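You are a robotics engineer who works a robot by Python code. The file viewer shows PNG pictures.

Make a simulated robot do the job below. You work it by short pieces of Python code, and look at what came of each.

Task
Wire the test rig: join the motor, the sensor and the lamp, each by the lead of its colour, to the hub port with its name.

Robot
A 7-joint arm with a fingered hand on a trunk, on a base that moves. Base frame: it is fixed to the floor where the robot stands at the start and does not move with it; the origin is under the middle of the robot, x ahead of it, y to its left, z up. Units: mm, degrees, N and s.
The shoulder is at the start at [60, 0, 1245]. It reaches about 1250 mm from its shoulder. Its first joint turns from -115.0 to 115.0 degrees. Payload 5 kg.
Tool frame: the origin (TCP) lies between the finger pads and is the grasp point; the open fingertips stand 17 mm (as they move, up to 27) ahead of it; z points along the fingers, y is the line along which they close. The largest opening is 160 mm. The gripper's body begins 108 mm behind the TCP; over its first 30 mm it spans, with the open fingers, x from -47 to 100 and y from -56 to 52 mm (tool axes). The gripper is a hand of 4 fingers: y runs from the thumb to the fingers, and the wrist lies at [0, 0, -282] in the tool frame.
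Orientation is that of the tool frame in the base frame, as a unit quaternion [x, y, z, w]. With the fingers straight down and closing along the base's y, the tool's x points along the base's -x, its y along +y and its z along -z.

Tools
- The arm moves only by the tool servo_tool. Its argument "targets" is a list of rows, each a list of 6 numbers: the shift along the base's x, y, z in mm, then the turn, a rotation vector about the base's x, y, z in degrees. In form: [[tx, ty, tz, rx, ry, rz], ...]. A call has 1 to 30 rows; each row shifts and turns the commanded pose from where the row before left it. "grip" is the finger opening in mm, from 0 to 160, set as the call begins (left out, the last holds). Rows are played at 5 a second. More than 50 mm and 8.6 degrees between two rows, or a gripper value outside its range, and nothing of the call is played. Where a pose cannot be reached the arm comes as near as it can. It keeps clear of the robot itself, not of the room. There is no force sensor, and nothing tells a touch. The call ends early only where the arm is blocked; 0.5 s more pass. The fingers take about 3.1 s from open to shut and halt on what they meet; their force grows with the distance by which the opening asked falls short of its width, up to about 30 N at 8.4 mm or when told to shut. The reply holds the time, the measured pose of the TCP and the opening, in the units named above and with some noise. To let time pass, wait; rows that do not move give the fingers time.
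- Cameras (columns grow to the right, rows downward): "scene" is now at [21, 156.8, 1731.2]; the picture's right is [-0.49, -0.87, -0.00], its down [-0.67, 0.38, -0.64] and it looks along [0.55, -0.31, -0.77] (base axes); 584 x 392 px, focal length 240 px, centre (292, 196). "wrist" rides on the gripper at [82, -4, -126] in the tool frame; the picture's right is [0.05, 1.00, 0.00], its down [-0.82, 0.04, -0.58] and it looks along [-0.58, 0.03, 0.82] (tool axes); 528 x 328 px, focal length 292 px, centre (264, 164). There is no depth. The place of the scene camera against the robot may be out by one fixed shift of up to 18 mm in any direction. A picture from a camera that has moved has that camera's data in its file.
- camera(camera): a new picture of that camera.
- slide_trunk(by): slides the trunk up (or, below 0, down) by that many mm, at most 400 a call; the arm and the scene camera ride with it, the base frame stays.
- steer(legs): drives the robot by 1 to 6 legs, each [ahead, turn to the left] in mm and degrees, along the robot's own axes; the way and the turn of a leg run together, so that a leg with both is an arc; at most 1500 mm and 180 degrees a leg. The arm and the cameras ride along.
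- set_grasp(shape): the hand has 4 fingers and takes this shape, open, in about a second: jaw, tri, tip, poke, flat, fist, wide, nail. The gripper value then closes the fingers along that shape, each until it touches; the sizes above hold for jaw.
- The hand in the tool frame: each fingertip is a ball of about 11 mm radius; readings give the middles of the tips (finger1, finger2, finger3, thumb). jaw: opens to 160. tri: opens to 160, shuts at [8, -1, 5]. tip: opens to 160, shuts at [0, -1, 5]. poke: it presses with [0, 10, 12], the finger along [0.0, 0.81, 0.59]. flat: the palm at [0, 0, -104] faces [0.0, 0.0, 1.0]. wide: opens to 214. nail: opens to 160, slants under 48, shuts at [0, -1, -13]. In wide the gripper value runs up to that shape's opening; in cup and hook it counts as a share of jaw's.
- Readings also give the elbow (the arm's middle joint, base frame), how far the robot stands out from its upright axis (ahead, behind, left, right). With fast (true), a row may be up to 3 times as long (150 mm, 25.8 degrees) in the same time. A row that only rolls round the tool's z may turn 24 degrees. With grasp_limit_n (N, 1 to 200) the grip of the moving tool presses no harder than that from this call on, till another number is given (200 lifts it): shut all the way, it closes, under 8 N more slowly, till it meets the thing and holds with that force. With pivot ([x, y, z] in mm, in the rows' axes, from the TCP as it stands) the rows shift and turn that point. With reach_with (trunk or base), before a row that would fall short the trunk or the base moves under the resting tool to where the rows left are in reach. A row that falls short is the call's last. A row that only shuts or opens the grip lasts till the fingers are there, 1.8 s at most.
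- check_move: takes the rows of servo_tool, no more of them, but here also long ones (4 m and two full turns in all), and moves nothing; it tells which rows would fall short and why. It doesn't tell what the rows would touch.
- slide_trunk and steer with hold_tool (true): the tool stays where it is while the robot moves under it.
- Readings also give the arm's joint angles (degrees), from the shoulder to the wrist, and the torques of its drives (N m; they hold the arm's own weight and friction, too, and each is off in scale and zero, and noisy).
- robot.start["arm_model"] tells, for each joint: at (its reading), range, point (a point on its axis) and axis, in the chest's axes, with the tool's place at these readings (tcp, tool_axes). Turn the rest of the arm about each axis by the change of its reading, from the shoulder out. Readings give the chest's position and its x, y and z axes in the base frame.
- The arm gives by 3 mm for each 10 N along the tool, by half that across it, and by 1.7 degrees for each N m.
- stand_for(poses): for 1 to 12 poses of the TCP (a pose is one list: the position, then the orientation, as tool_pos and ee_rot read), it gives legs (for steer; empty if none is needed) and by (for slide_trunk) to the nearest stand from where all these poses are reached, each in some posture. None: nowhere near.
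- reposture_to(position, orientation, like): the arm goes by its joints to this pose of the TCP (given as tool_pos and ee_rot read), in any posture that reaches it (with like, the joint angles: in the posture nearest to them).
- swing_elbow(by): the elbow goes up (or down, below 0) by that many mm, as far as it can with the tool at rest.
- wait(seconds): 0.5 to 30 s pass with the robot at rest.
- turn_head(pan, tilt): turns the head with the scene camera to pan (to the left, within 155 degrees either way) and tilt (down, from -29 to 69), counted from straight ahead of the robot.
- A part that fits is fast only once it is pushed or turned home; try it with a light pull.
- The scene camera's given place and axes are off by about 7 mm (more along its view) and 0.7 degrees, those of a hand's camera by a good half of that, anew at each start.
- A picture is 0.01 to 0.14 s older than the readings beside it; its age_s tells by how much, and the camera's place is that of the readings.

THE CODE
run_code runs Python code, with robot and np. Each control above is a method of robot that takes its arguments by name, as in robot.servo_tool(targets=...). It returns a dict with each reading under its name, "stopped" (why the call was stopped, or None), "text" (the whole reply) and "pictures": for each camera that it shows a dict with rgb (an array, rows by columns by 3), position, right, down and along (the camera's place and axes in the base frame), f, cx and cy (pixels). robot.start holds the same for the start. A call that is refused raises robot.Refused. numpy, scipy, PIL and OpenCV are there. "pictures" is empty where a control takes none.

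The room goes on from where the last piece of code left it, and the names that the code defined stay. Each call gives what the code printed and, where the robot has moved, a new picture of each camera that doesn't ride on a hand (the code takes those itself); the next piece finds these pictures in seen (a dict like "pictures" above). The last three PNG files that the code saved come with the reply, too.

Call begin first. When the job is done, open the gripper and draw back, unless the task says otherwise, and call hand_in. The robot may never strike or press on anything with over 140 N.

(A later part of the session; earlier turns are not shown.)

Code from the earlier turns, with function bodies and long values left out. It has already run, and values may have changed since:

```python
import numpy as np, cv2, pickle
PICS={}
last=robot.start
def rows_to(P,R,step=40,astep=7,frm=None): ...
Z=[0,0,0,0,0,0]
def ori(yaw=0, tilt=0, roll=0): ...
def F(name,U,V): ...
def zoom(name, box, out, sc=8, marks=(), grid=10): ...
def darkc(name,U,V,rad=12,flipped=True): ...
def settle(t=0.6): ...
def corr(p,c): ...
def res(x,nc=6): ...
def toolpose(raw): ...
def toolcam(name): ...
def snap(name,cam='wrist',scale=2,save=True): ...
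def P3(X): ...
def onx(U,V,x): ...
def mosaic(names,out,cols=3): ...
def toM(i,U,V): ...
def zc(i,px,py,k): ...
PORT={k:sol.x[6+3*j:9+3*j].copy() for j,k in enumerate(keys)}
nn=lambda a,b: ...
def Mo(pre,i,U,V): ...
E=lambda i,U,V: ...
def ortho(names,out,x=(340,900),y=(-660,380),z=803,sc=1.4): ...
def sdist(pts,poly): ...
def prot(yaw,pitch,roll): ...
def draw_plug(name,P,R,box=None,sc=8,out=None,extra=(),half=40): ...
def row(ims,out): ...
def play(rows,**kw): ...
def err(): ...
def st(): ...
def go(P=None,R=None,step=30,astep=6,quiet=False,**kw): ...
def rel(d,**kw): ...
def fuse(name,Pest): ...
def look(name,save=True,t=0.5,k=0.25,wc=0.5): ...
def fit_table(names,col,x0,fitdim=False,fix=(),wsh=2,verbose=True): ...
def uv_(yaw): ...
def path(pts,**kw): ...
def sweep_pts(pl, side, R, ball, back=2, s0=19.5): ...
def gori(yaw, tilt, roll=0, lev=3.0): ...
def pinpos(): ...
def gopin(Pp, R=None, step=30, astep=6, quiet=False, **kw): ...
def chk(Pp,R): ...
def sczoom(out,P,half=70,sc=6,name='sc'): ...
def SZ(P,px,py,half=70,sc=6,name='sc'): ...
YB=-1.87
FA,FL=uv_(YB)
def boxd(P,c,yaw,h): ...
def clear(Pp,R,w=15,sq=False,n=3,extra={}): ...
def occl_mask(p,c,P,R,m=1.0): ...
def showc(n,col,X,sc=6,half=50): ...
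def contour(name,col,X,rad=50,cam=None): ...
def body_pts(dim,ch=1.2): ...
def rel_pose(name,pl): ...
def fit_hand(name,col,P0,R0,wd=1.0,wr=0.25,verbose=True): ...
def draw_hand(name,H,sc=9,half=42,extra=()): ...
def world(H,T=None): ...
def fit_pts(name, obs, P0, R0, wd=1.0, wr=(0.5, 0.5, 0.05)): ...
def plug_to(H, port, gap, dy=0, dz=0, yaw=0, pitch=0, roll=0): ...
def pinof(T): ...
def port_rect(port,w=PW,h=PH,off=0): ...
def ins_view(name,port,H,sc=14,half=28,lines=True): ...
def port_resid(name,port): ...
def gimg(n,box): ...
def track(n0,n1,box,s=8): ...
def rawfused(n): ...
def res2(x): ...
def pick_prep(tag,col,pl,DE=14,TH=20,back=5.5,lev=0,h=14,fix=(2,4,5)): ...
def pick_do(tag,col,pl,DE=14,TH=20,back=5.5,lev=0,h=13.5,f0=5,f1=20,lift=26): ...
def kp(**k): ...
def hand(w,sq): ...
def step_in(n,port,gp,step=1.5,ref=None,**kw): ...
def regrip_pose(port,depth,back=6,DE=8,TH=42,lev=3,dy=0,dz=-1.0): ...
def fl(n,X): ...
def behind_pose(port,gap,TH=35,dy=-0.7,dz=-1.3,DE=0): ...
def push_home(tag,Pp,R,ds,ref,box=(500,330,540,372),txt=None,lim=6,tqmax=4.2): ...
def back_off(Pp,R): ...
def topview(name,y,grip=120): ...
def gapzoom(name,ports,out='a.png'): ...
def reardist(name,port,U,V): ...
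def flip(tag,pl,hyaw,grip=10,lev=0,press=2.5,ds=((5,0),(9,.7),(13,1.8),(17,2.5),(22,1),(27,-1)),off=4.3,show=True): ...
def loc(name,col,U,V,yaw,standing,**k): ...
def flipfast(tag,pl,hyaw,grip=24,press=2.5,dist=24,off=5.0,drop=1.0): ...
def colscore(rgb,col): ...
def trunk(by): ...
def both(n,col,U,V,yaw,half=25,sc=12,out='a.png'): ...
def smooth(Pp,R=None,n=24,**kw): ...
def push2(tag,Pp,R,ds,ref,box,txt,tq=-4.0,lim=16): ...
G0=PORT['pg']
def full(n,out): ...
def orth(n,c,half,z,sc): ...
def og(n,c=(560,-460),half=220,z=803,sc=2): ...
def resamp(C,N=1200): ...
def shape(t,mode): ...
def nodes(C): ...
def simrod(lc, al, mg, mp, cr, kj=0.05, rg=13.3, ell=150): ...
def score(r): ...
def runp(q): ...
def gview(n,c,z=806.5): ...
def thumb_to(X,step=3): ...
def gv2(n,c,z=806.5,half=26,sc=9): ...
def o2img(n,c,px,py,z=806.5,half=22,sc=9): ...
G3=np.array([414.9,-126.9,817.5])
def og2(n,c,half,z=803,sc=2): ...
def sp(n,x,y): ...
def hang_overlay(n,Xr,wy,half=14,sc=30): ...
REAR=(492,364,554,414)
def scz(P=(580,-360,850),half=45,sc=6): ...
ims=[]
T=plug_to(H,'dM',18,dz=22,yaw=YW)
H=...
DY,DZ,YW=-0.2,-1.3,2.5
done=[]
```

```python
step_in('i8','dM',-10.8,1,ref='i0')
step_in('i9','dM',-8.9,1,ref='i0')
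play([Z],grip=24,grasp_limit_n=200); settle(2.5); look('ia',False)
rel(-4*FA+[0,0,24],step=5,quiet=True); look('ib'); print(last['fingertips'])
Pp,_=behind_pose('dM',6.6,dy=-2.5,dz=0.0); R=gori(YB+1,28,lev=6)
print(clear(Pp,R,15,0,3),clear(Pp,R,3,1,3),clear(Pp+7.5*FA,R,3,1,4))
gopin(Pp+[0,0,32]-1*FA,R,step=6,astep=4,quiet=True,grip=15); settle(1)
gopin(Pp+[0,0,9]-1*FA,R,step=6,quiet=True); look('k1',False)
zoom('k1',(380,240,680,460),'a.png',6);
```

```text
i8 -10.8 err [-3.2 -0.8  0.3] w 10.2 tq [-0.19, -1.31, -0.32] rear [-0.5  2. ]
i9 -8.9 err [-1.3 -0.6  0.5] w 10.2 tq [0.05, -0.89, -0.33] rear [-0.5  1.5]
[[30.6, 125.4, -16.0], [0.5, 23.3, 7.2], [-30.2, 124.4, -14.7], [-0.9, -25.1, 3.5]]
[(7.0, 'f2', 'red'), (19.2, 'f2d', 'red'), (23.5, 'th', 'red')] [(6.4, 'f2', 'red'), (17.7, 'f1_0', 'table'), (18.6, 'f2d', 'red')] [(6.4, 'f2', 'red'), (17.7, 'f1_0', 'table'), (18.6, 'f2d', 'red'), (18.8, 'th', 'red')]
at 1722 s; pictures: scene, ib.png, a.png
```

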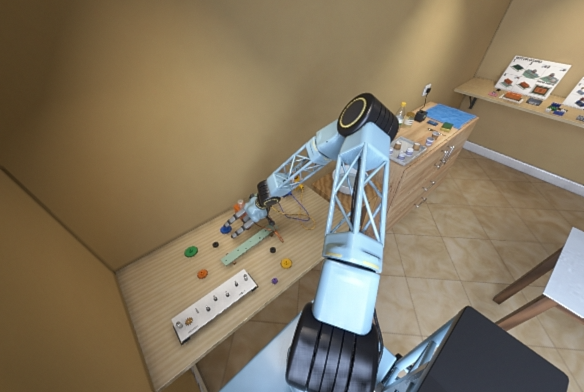

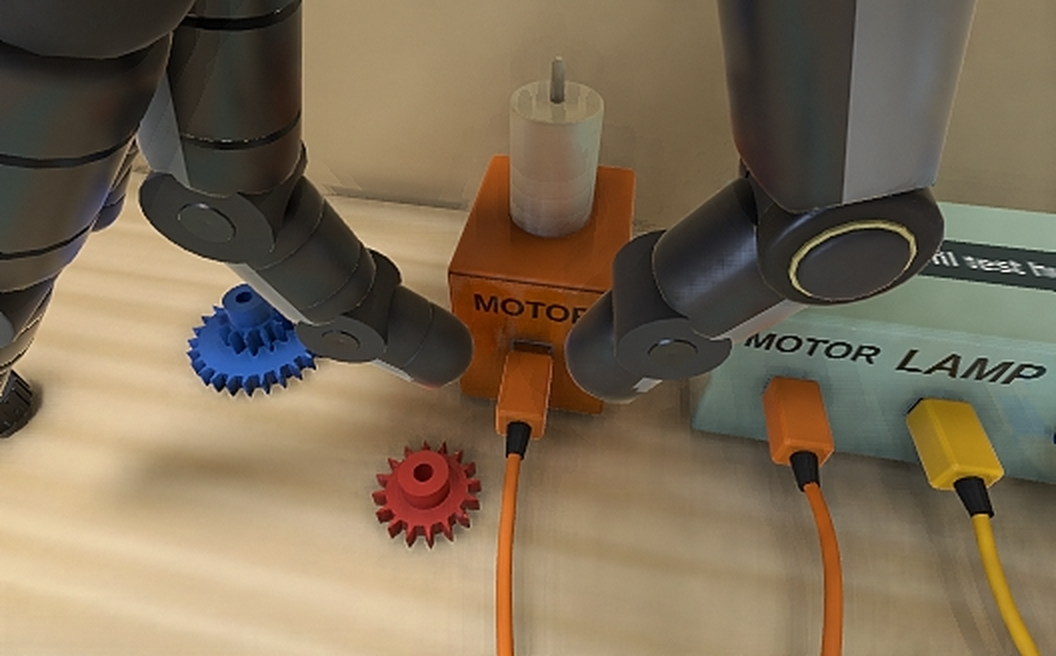

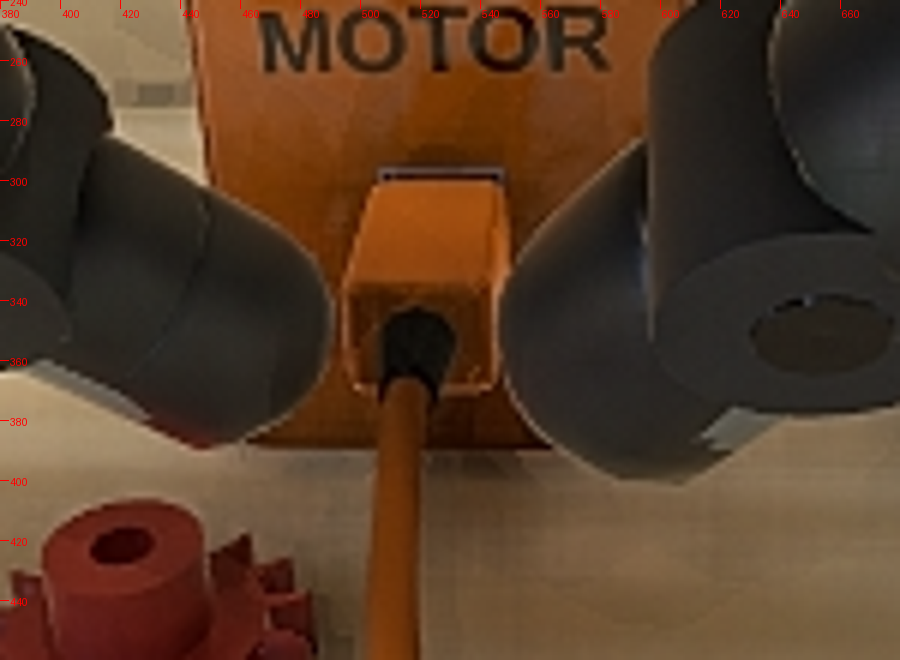

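```python
import inspect
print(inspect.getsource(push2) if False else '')
Pp,_=behind_pose('dM',6.6,dy=-2.5,dz=0.0); R=gori(YB+1,28,lev=6)
print(Pp, pinpos() if callable(pinpos) else None)
gopin(Pp,R,step=3)
look('k2')
```

```text
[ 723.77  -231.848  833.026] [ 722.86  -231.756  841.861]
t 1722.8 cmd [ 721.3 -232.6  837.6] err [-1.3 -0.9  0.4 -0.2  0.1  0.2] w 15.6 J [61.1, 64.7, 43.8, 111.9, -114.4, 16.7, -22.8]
at 1723 s; pictures: scene, k2.png
```

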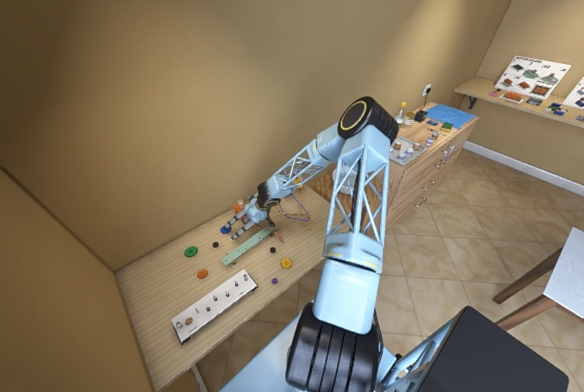

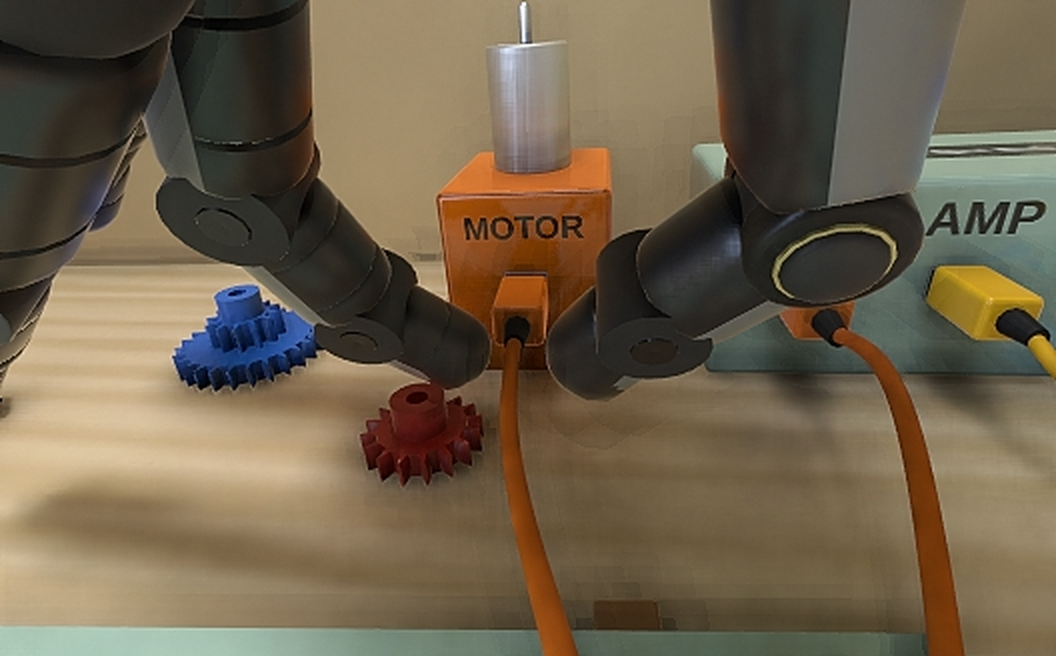

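```python
play([Z],grip=0,grasp_limit_n=25)
look('k3',False,t=2.5,k=0)
print(last['opening'] if isinstance(last,dict) and 'opening' in last else None)
full('k3','k3f.png')
```

```text
None
at 1727 s; pictures: scene, k3f.png
```

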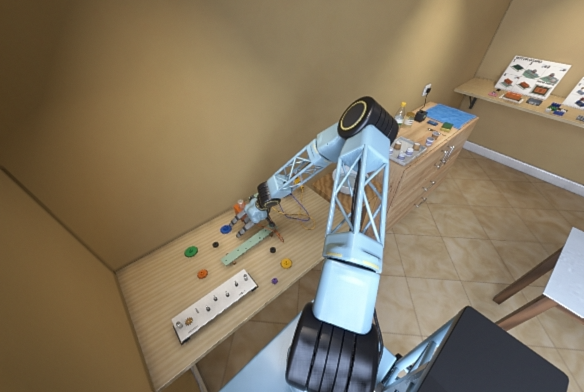

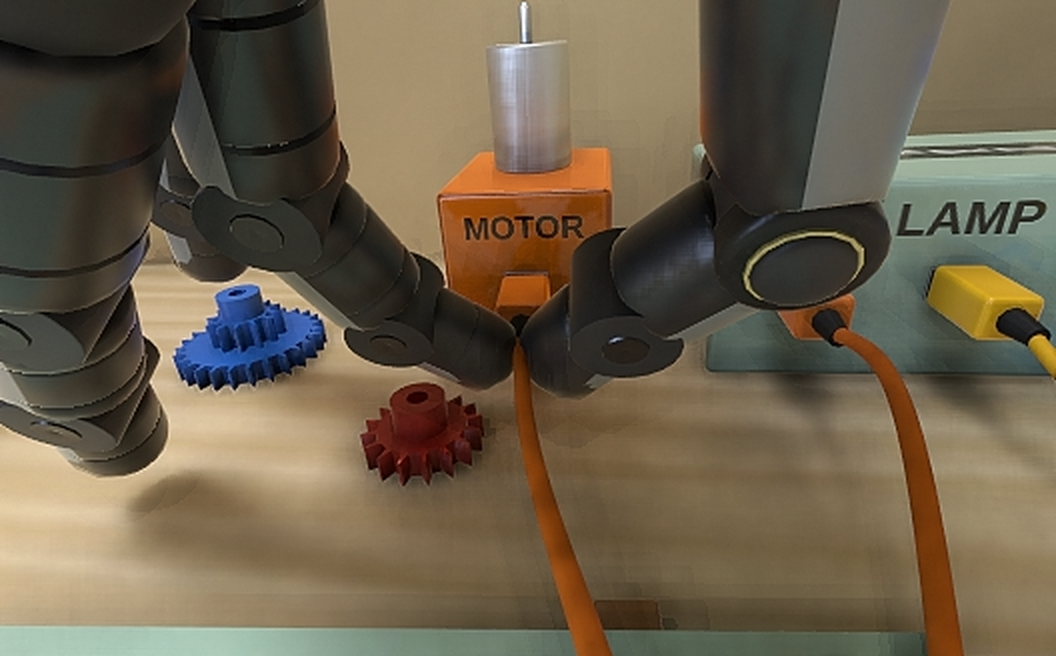

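```python
ns=push2('n',Pp,R,[2,4,6,8,9.5,11,12.5,14,15.5,17],'k3',(500,275,550,315),(470,215,590,245),tq=-5.0,lim=11)
print(ns)
```

```text
2 moved -0.3 err [-2.3 -0.6  0. ] w 1.2 tq [-43.57, 19.13, -7.97, -0.4, -0.89, -0.31] rear [-1.  0.] txt [-1.  0.]
4 moved 0.3 err [-3.7  0.4  0.9] w 1.3 tq [-43.45, 21.18, -9.56, -0.61, -1.22, -0.27] rear [-0.5  1. ] txt [0.  3.5]
6 moved 0.9 err [-5.1  1.   0.2] w 1.4 tq [-44.79, 21.78, -10.21, -0.68, -1.64, -0.26] rear [0. 1.] txt [1.  3.5]
8 moved 3.9 err [-4.   1.7  0.9] w 1.4 tq [-44.89, 21.48, -10.78, -0.58, -1.5, -0.3] rear [1.  1.5] txt [1.5 5. ]
9.5 moved 4.6 err [-4.8  1.   0.3] w 1.4 tq [-45.02, 20.52, -10.29, -0.69, -1.37, -0.27] rear [1. 1.] txt [0.5 6.5]
11 moved 5.0 err [-6.  1.  0.] w 1.4 tq [-46.95, 21.99, -12.96, -0.86, -1.55, -0.33] rear [0.5 1. ] txt [0. 6.]
12.5 moved 6.2 err [-6.3  1.6 -0.3] w 1.6 tq [-47.65, 23.41, -14.42, -1.21, -1.62, -0.35] rear [1.  0.5] txt [0.5 5.5]
14 moved 6.3 err [-7.6  2.   0.2] w 1.6 tq [-47.79, 23.81, -15.31, -1.16, -1.89, -0.31] rear [1.5 1.5] txt [1.5 7. ]
15.5 moved 6.8 err [-8.6  2.2  0.4] w 1.7 tq [-48.44, 25.16, -16.62, -1.39, -2.14, -0.29] rear [1.5 1.5] txt [1.  6.5]
17 moved 7.4 err [-9.5  1.3 -0.1] w 1.8 tq [-49.43, 25.78, -18.14, -1.61, -2.22, -0.33] rear [0.5 0.5] txt [0.5 5. ]
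['n2', 'n4', 'n6', 'n8', 'n9.5', 'n11', 'n12.5', 'n14', 'n15.5', 'n17']
at 1739 s; pictures: scene
```

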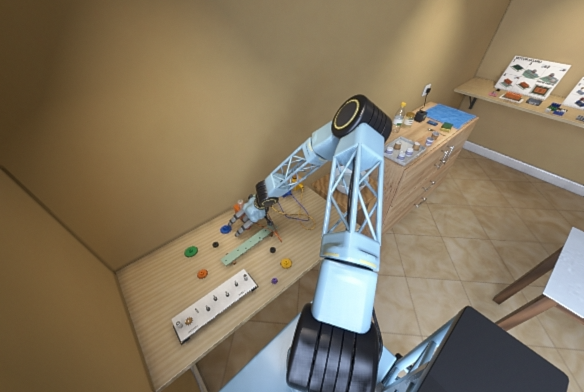

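```python
from PIL import Image
def crops(names,box,out,s=3):
    ims=[]
    for n in names:
        p=PICS[n]; rgb=p['rgb'] if isinstance(p,dict) else p
        im=Image.fromarray(np.asarray(rgb).astype(np.uint8))
        b=[int(v/2) for v in box]
        ims.append(im.crop(b).resize(((b[2]-b[0])*2*s,(b[3]-b[1])*2*s),Image.BICUBIC))
    W=sum(i.width for i in ims); H=ims[0].height
    o=Image.new('RGB',(W,H)); x=0
    for i in ims: o.paste(i,(x,0)); x+=i.width
    o.save(out)
crops(['k3','n8','n12.5','n17'],(450,200,600,370),'cmp.png',s=3)
```

```text
at 1739 s; pictures: cmp.png
```

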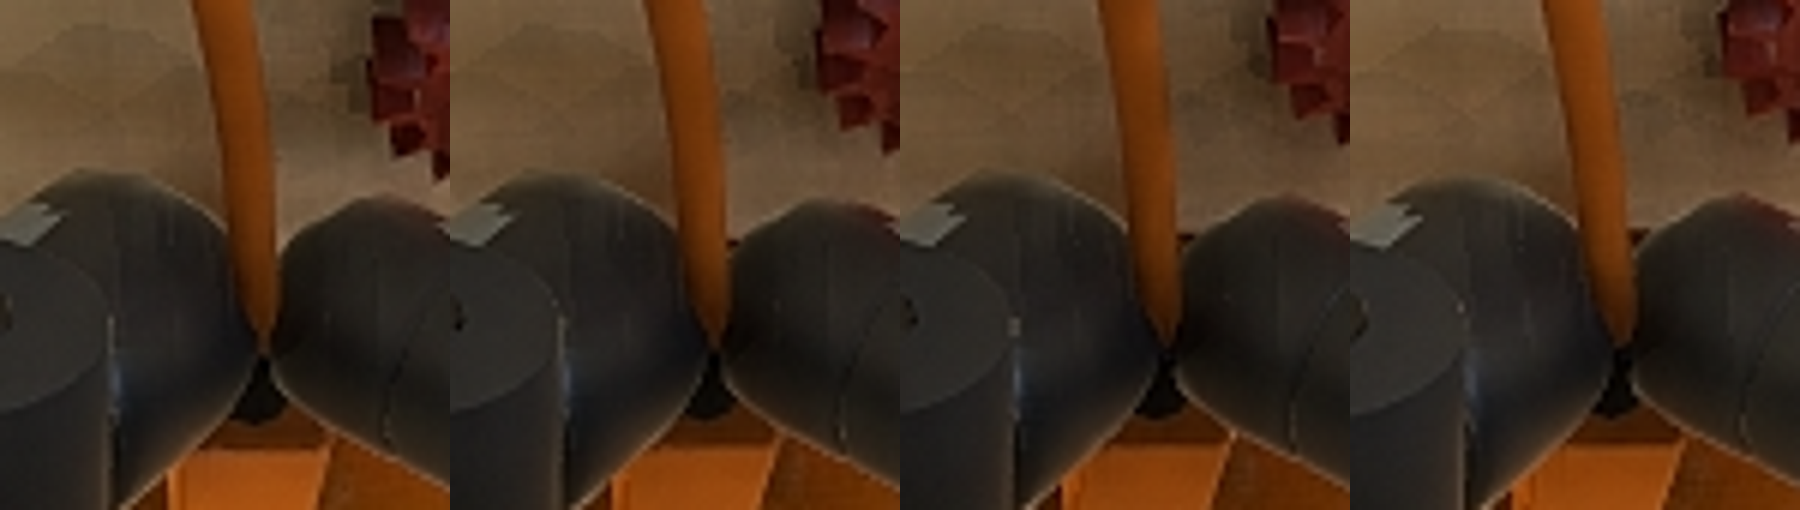

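```python
def crops(names,box,out,s=3):
    ims=[]
    for n in names:
        p=PICS[n]; rgb=p['rgb'] if isinstance(p,dict) else p
        im=Image.fromarray(np.asarray(rgb).astype(np.uint8)[::-1,::-1].copy())
        b=[int(v/2) for v in box]
        ims.append(im.crop(b).resize(((b[2]-b[0])*2*s,(b[3]-b[1])*2*s),Image.BICUBIC))
    W=sum(i.width for i in ims); H=ims[0].height
    o=Image.new('RGB',(W,H)); x=0
    for i in ims: o.paste(i,(x,0)); x+=i.width
    o.save(out)
crops(['k3','n8','n12.5','n17'],(450,200,600,370),'cmp.png',s=3)
```

```text
at 1739 s; pictures: cmp.png
```

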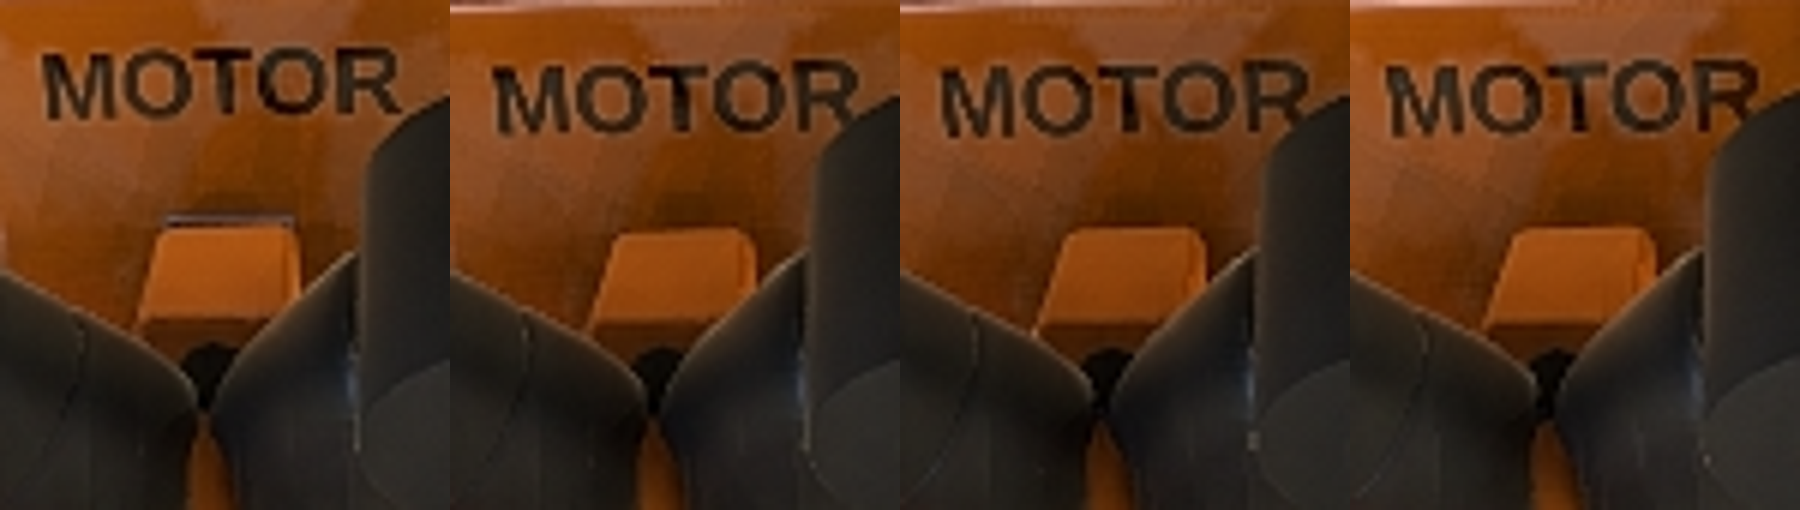

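```python
push_home('n',Pp,R,[11,8],'k3',box=(500,275,550,315),lim=20)
play([Z],grip=18)
look('k4',t=1.0)
```

```text
11 moved 5.9 err [-5.   2.1 -0.7] w 1.8 tq [-46.16, 20.76, -11.68, -0.69, -0.83, -0.33] rear [1.5 0. ] txt 
8 moved 5.7 err [-2.2  2.4 -0.7] w 1.7 tq [-44.37, 18.12, -7.49, -0.42, -0.66, -0.26] rear [3. 0.] txt
at 1744 s; pictures: scene, k4.png
```

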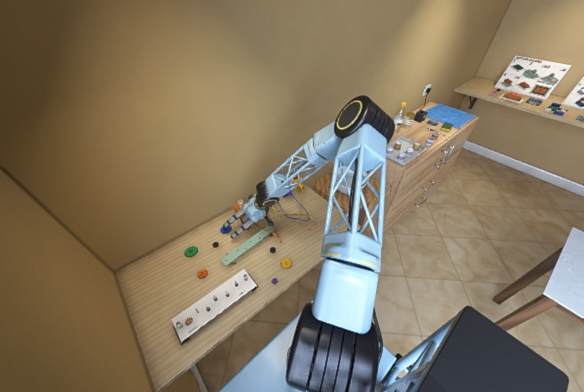

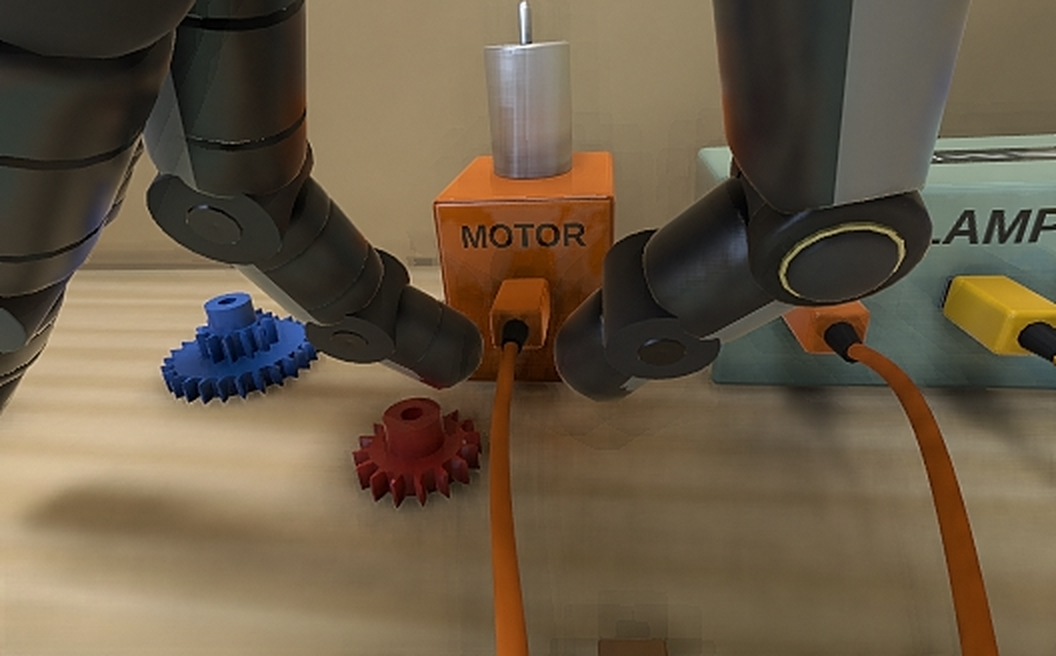

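```python
rel(-1*FA+np.array([0,0,16]))
rel(-15*FA+np.array([0,0,40]))
look('k5')
```

```text
t 1745.0 cmd [ 728.1 -232.6  853.6] err [-1.9  0.8  0.7 -0.2 -0.   0.1] w 19.1 J [59.5, 62.1, 42.5, 111.6, -110.5, 14.8, -24.4]
t 1745.9 cmd [ 713.2 -232.1  893.6] err [-0.2 -0.8  0.4 -0.2 -0.1  0. ] w 19.1 J [60.2, 56.3, 42.3, 115.0, -104.8, 12.6, -27.2]
at 1746 s; pictures: scene, k5.png
```

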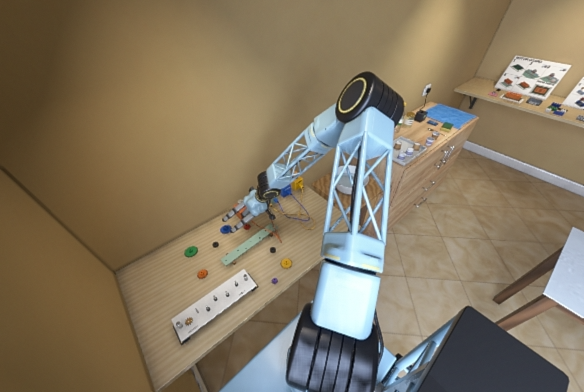

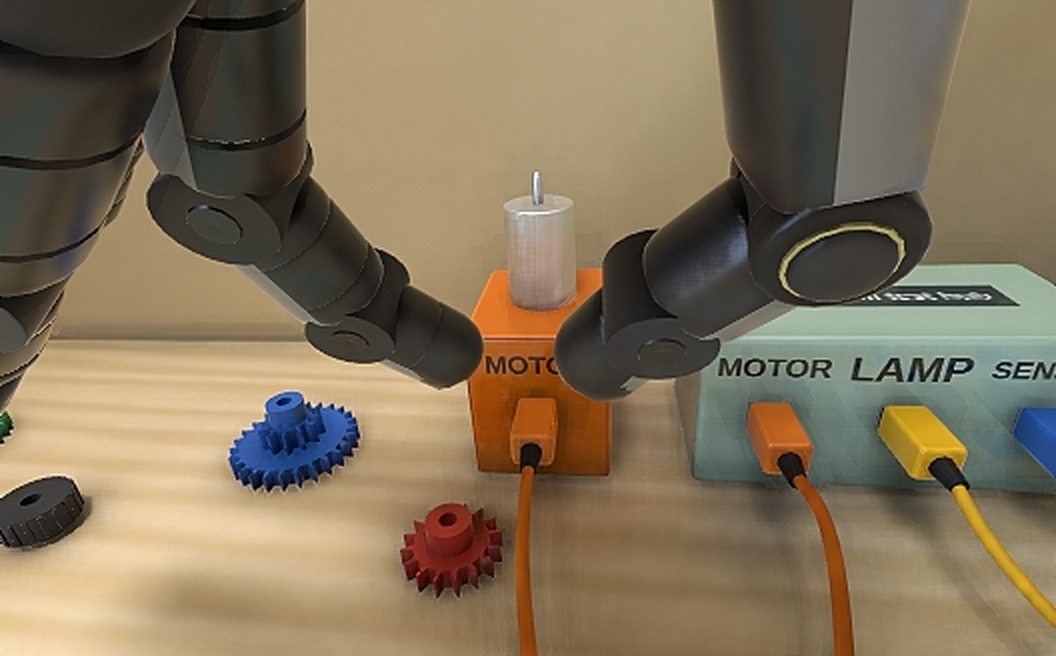

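```python
print(clear([736,-262,945],gori(0,-15,lev=0),w=120))
gopin([700,-262,945],gori(0,0,lev=0),grip=120,step=15,quiet=True)
topview('tvM',-262)
full('tvM','tvM.png')
gapzoom('tvM',['dM','hM','hL'])
print(last['elbow'] if 'elbow' in last else last.keys())
```

```text
[(14.3, 'wrist', 'wall'), (32.9, 'wr2', 'wall'), (48.6, 'palm', 'wall')]
[404.0, -316.2, 1432.0]
at 1752 s; pictures: scene, tvM.png, a.png
```

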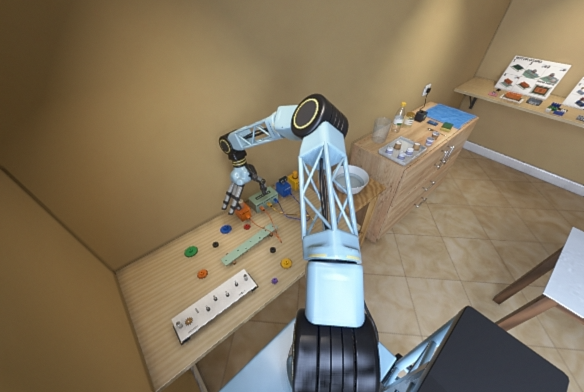

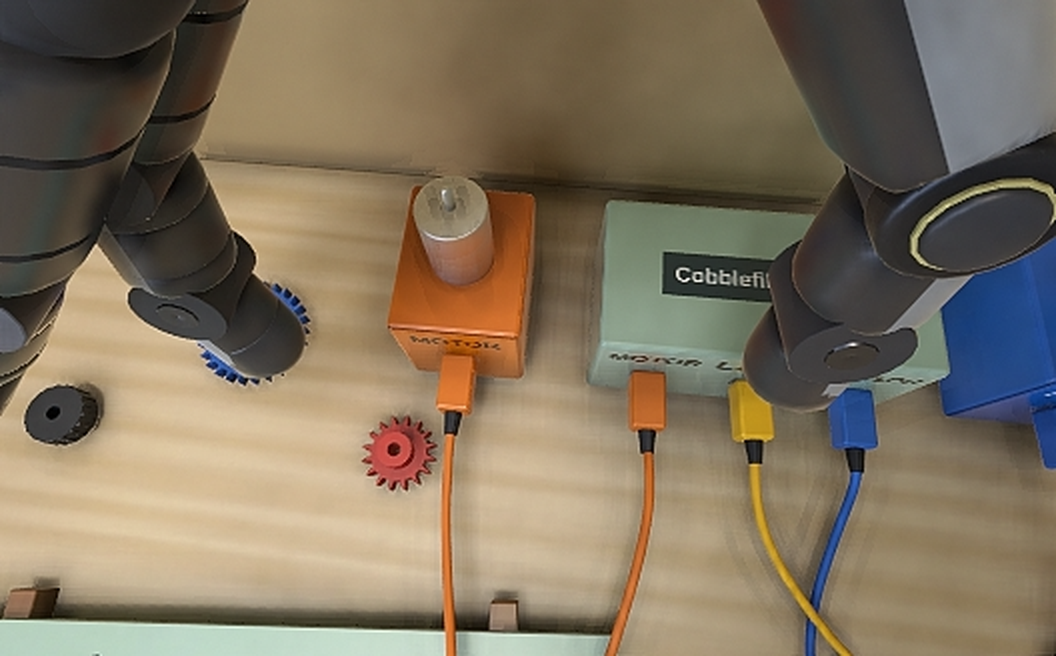

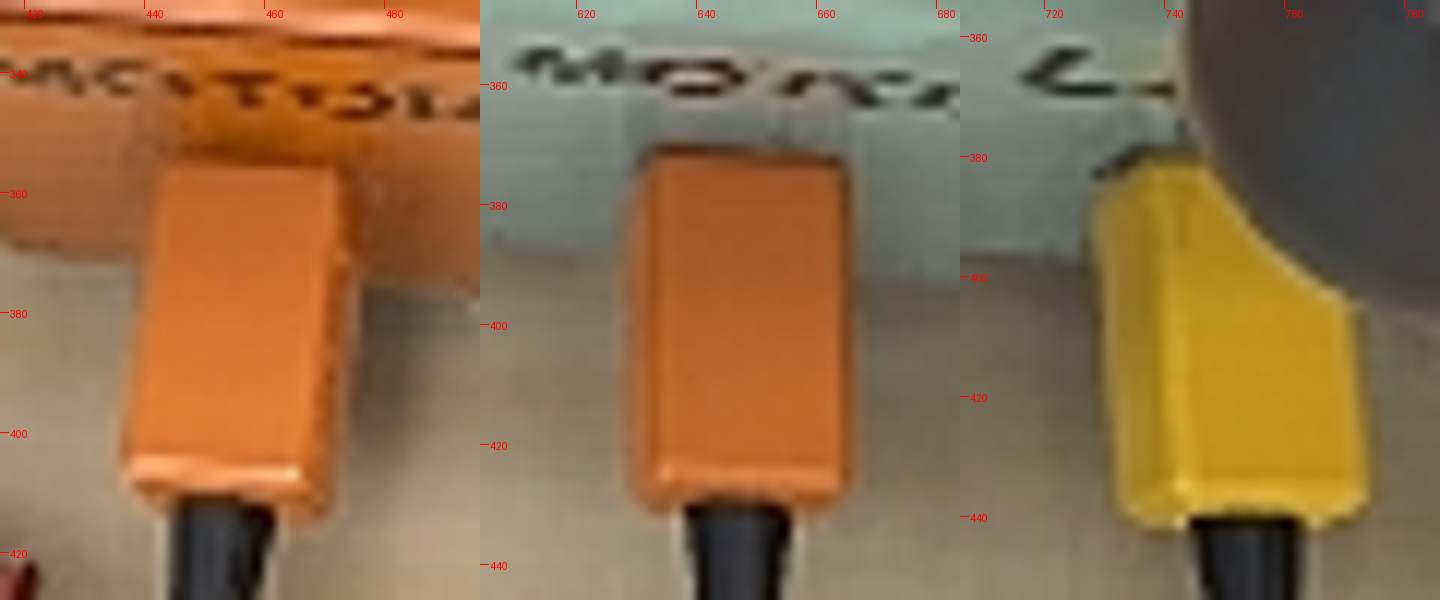

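```python
for y in (-360,-450,-540):
    print(y,clear([730-(-450-y)*.033,y,940],gori(0,-15,lev=0),w=120))
```

```text
-360 [(14.1, 'wrist', 'wall'), (27.6, 'f3_0', 'mcyl'), (32.7, 'wr2', 'wall')]
-450 [(14.1, 'wrist', 'wall'), (32.8, 'wr2', 'wall'), (48.4, 'th', 'shead')]
-540 [(14.2, 'wrist', 'wall'), (32.8, 'wr2', 'wall'), (47.2, 'th', 'bulb')]
at 1752 s; pictures: none, as the robot has not moved
```

```python
topview('tvH',-362)
gapzoom('tvH',['hM','hL','hS'],'a.png')
topview('tvD',-538)
gapzoom('tvD',['dS','dL'],'b.png')
full('tvD','tvD.png')
```

```text
at 1763 s; pictures: scene, a.png, b.png, tvD.png
```

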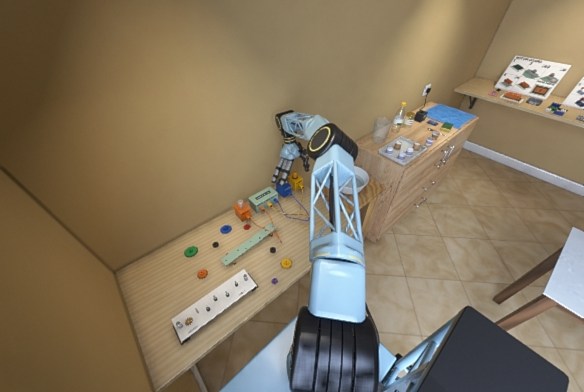

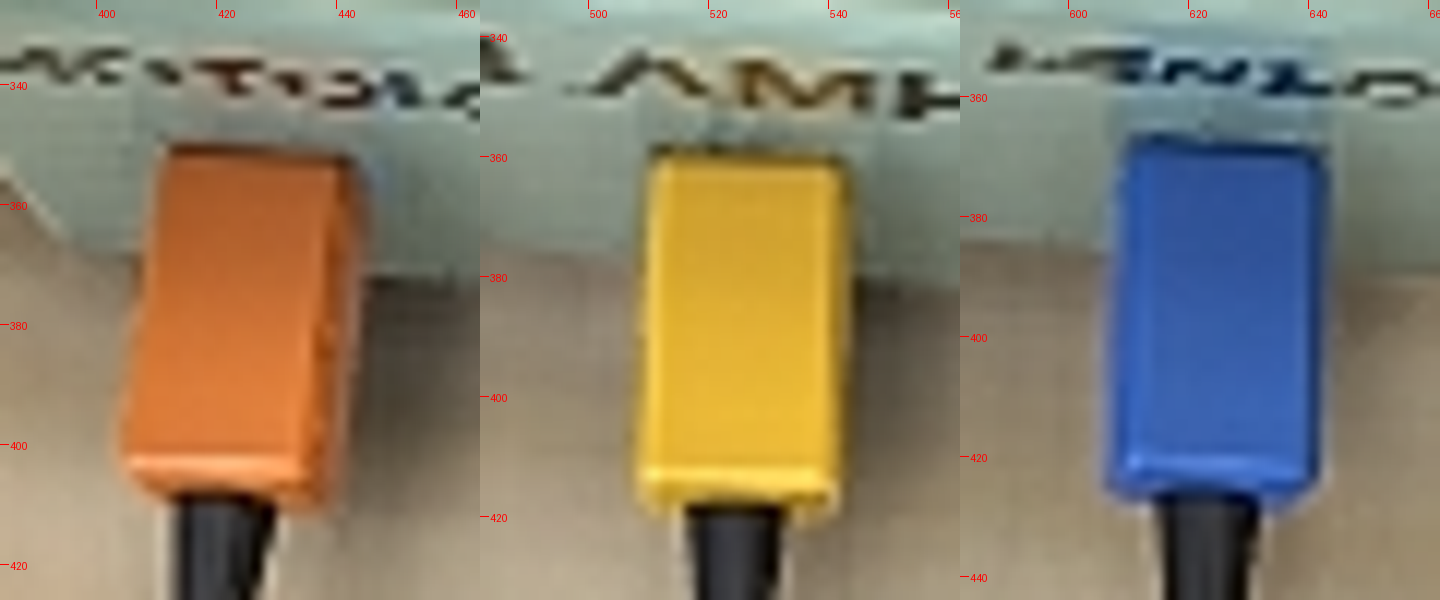

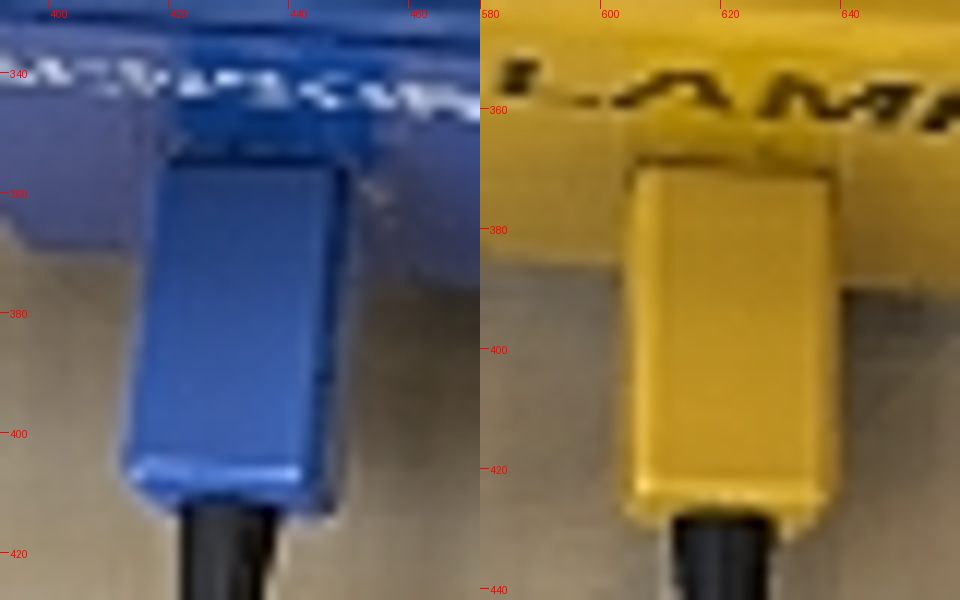

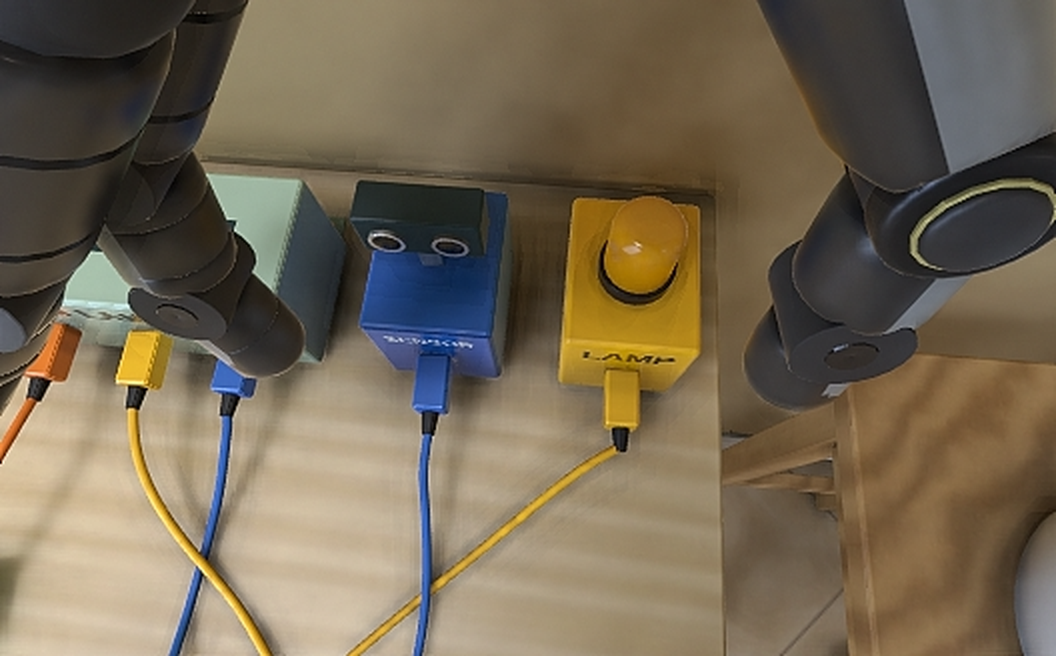

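```python
def gz(name,k,s=10):
    U,V=fl(name,PORT[k]-6*FA); 
    return zoom(name,(U-45,V-45,U+45,V+45),None,s)
row([gz('k5','hM',7),gz('k5','hL',7),gz('k4','hL',7)],'a.png')
row([gz('tvD','hM',7),gz('tvD','hL',7),gz('tvH','dS',7)],'b.png')
full('tvH','tvH.png')
```

```text
at 1763 s; pictures: a.png, b.png, tvH.png
```

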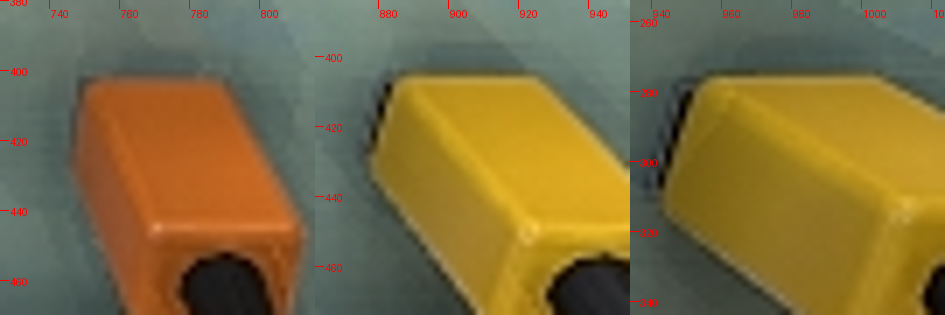

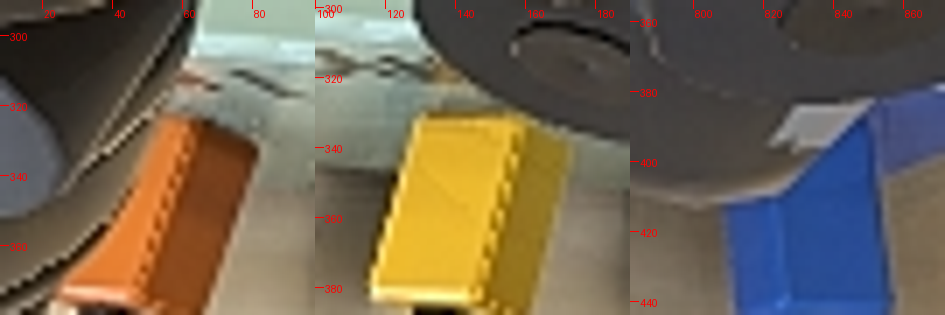

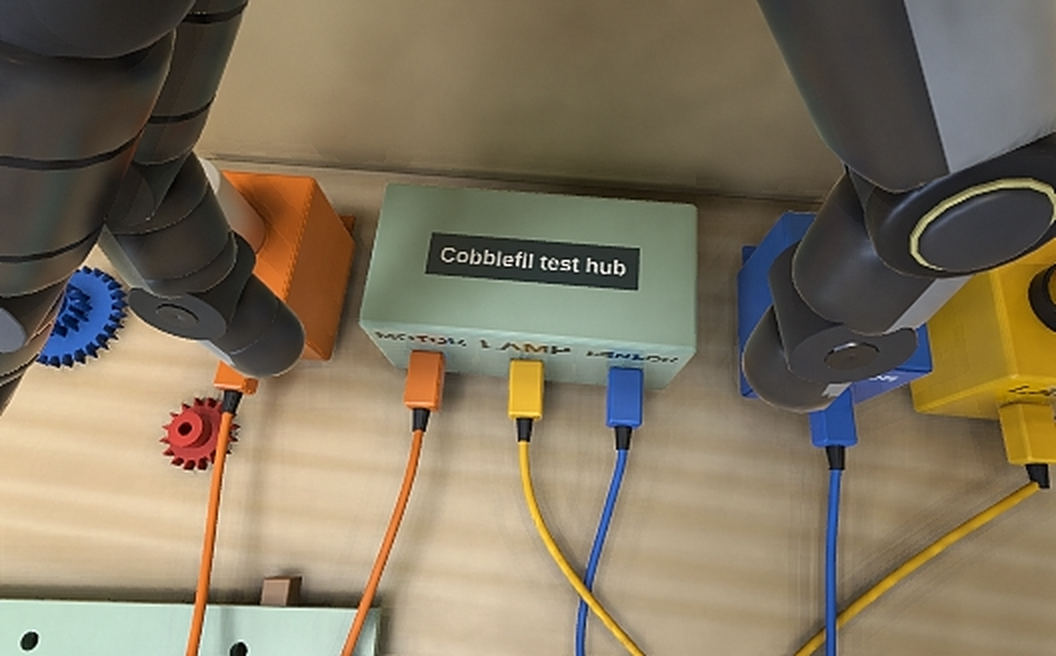

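```python
R=gori(YB+1,28,lev=6)
gopin([690,-538,945],gori(0,0,lev=0),step=15,quiet=True)
offs=-44*FA+128*FL+np.array([0,0,60])
order=['dL','dS','hS','hL','hM','dM']
for k in order: print(k,clear(PORT[k]+offs,R,w=19))
```

```text
dL [(37.9, 'th', 'sensor'), (41.9, 'f2', 'hub'), (46.4, 'th', 'pSd')]
dS [(38.6, 'th', 'hub'), (42.3, 'f2', 'hub'), (45.6, 'th', 'pS')]
hS [(39.1, 'th', 'hub'), (43.1, 'f2', 'motor'), (46.0, 'th', 'pM')]
hL [(38.7, 'th', 'motor'), (42.4, 'f2', 'motor'), (50.7, 'th', 'hub')]
hM [(39.2, 'th', 'motor'), (51.4, 'thi', 'motor'), (53.4, 'f2', 'motor')]
dM [(66.1, 'th', 'bluegear'), (69.5, 'f2', 'bluegear'), (73.3, 'f2', 'blk1')]
at 1765 s; pictures: scene
```

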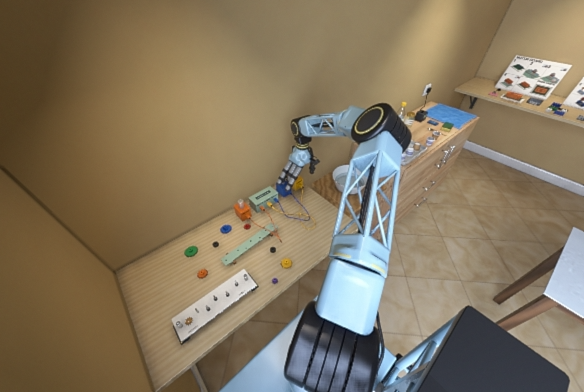

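```python
gopin(PORT['dL']+offs+np.array([-15,0,45]),R,step=15,quiet=True,grip=19)
for k in order:
    gopin(PORT[k]+offs,R,step=12,quiet=True)
    look('sv'+k,False,t=1.0)
def gz(name,k,s=10,h=40):
    U,V=fl(name,PORT[k]-5*FA); 
    return zoom(name,(U-h,V-h,U+h,V+h),None,s)
row([gz('sv'+k,k,14) for k in order[:3]],'a.png')
row([gz('sv'+k,k,14) for k in order[3:]],'b.png')
print(last['elbow'])
```

```text
[420.1, -120.4, 1574.9]
at 1782 s; pictures: scene, a.png, b.png
```

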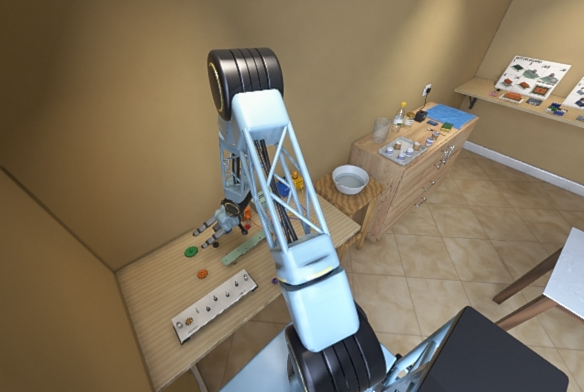

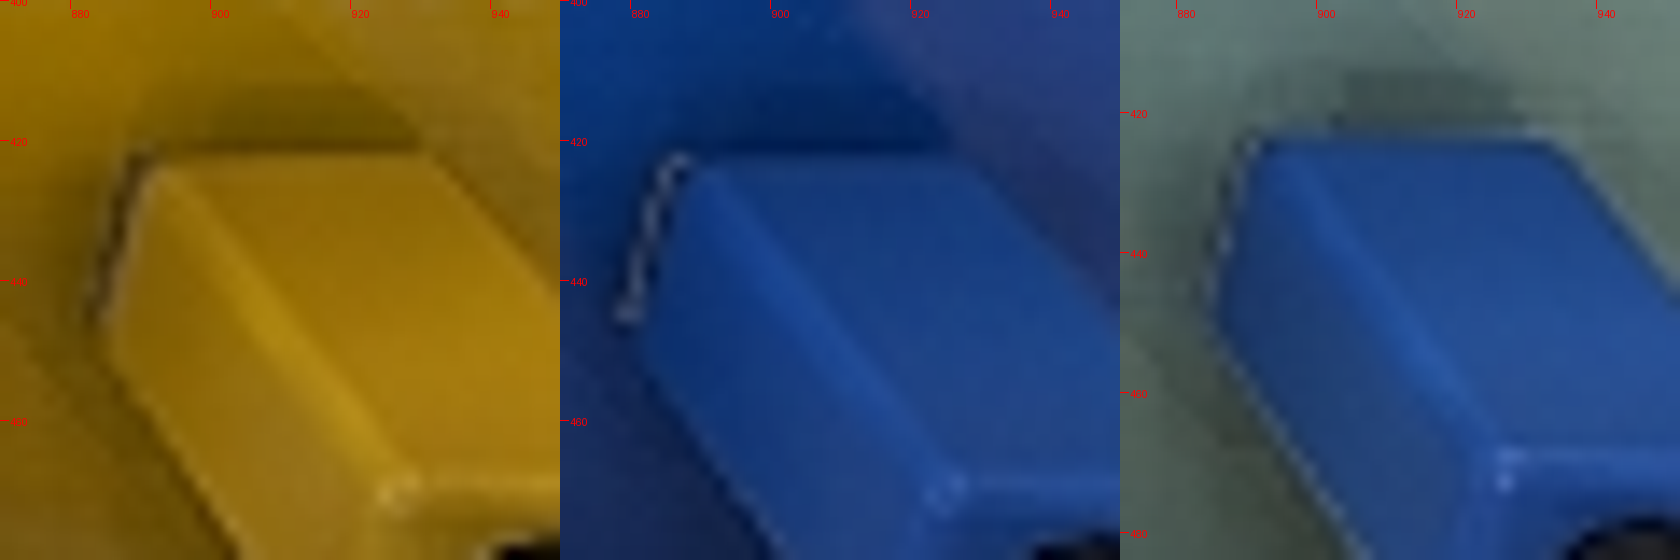

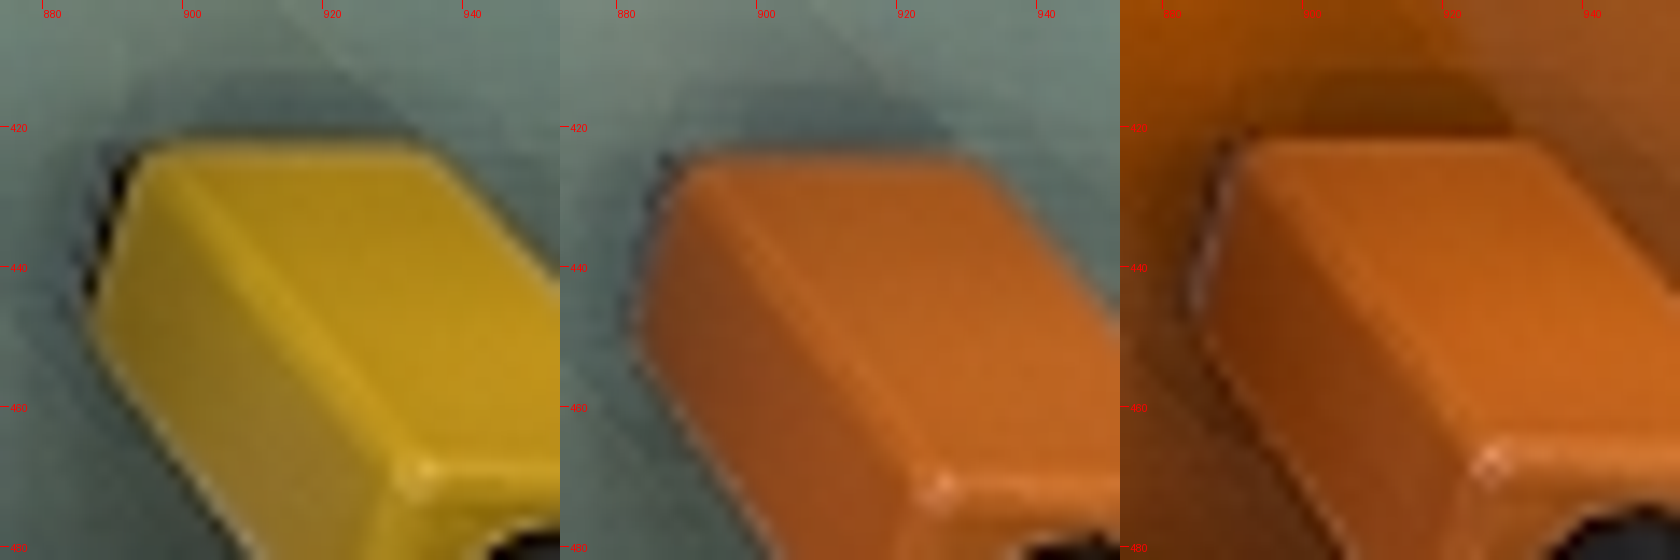

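```python
gopin([660,-150,960],gori(0,10,lev=0),step=20,quiet=True,grip=120)
gopin([530,-330,960],gori(0,-20,lev=0),step=20,quiet=True)
look('ov1',t=1.0)
og2('ov1',(540,-340),170,803,2.8).save('a.png')
print(last['elbow'],G0,G3)
```

```text
[311.6, -294.5, 1562.2] [ 518.472 -363.667  815.13 ] [ 414.9 -126.9  817.5]
at 1787 s; pictures: scene, ov1.png, a.png
```

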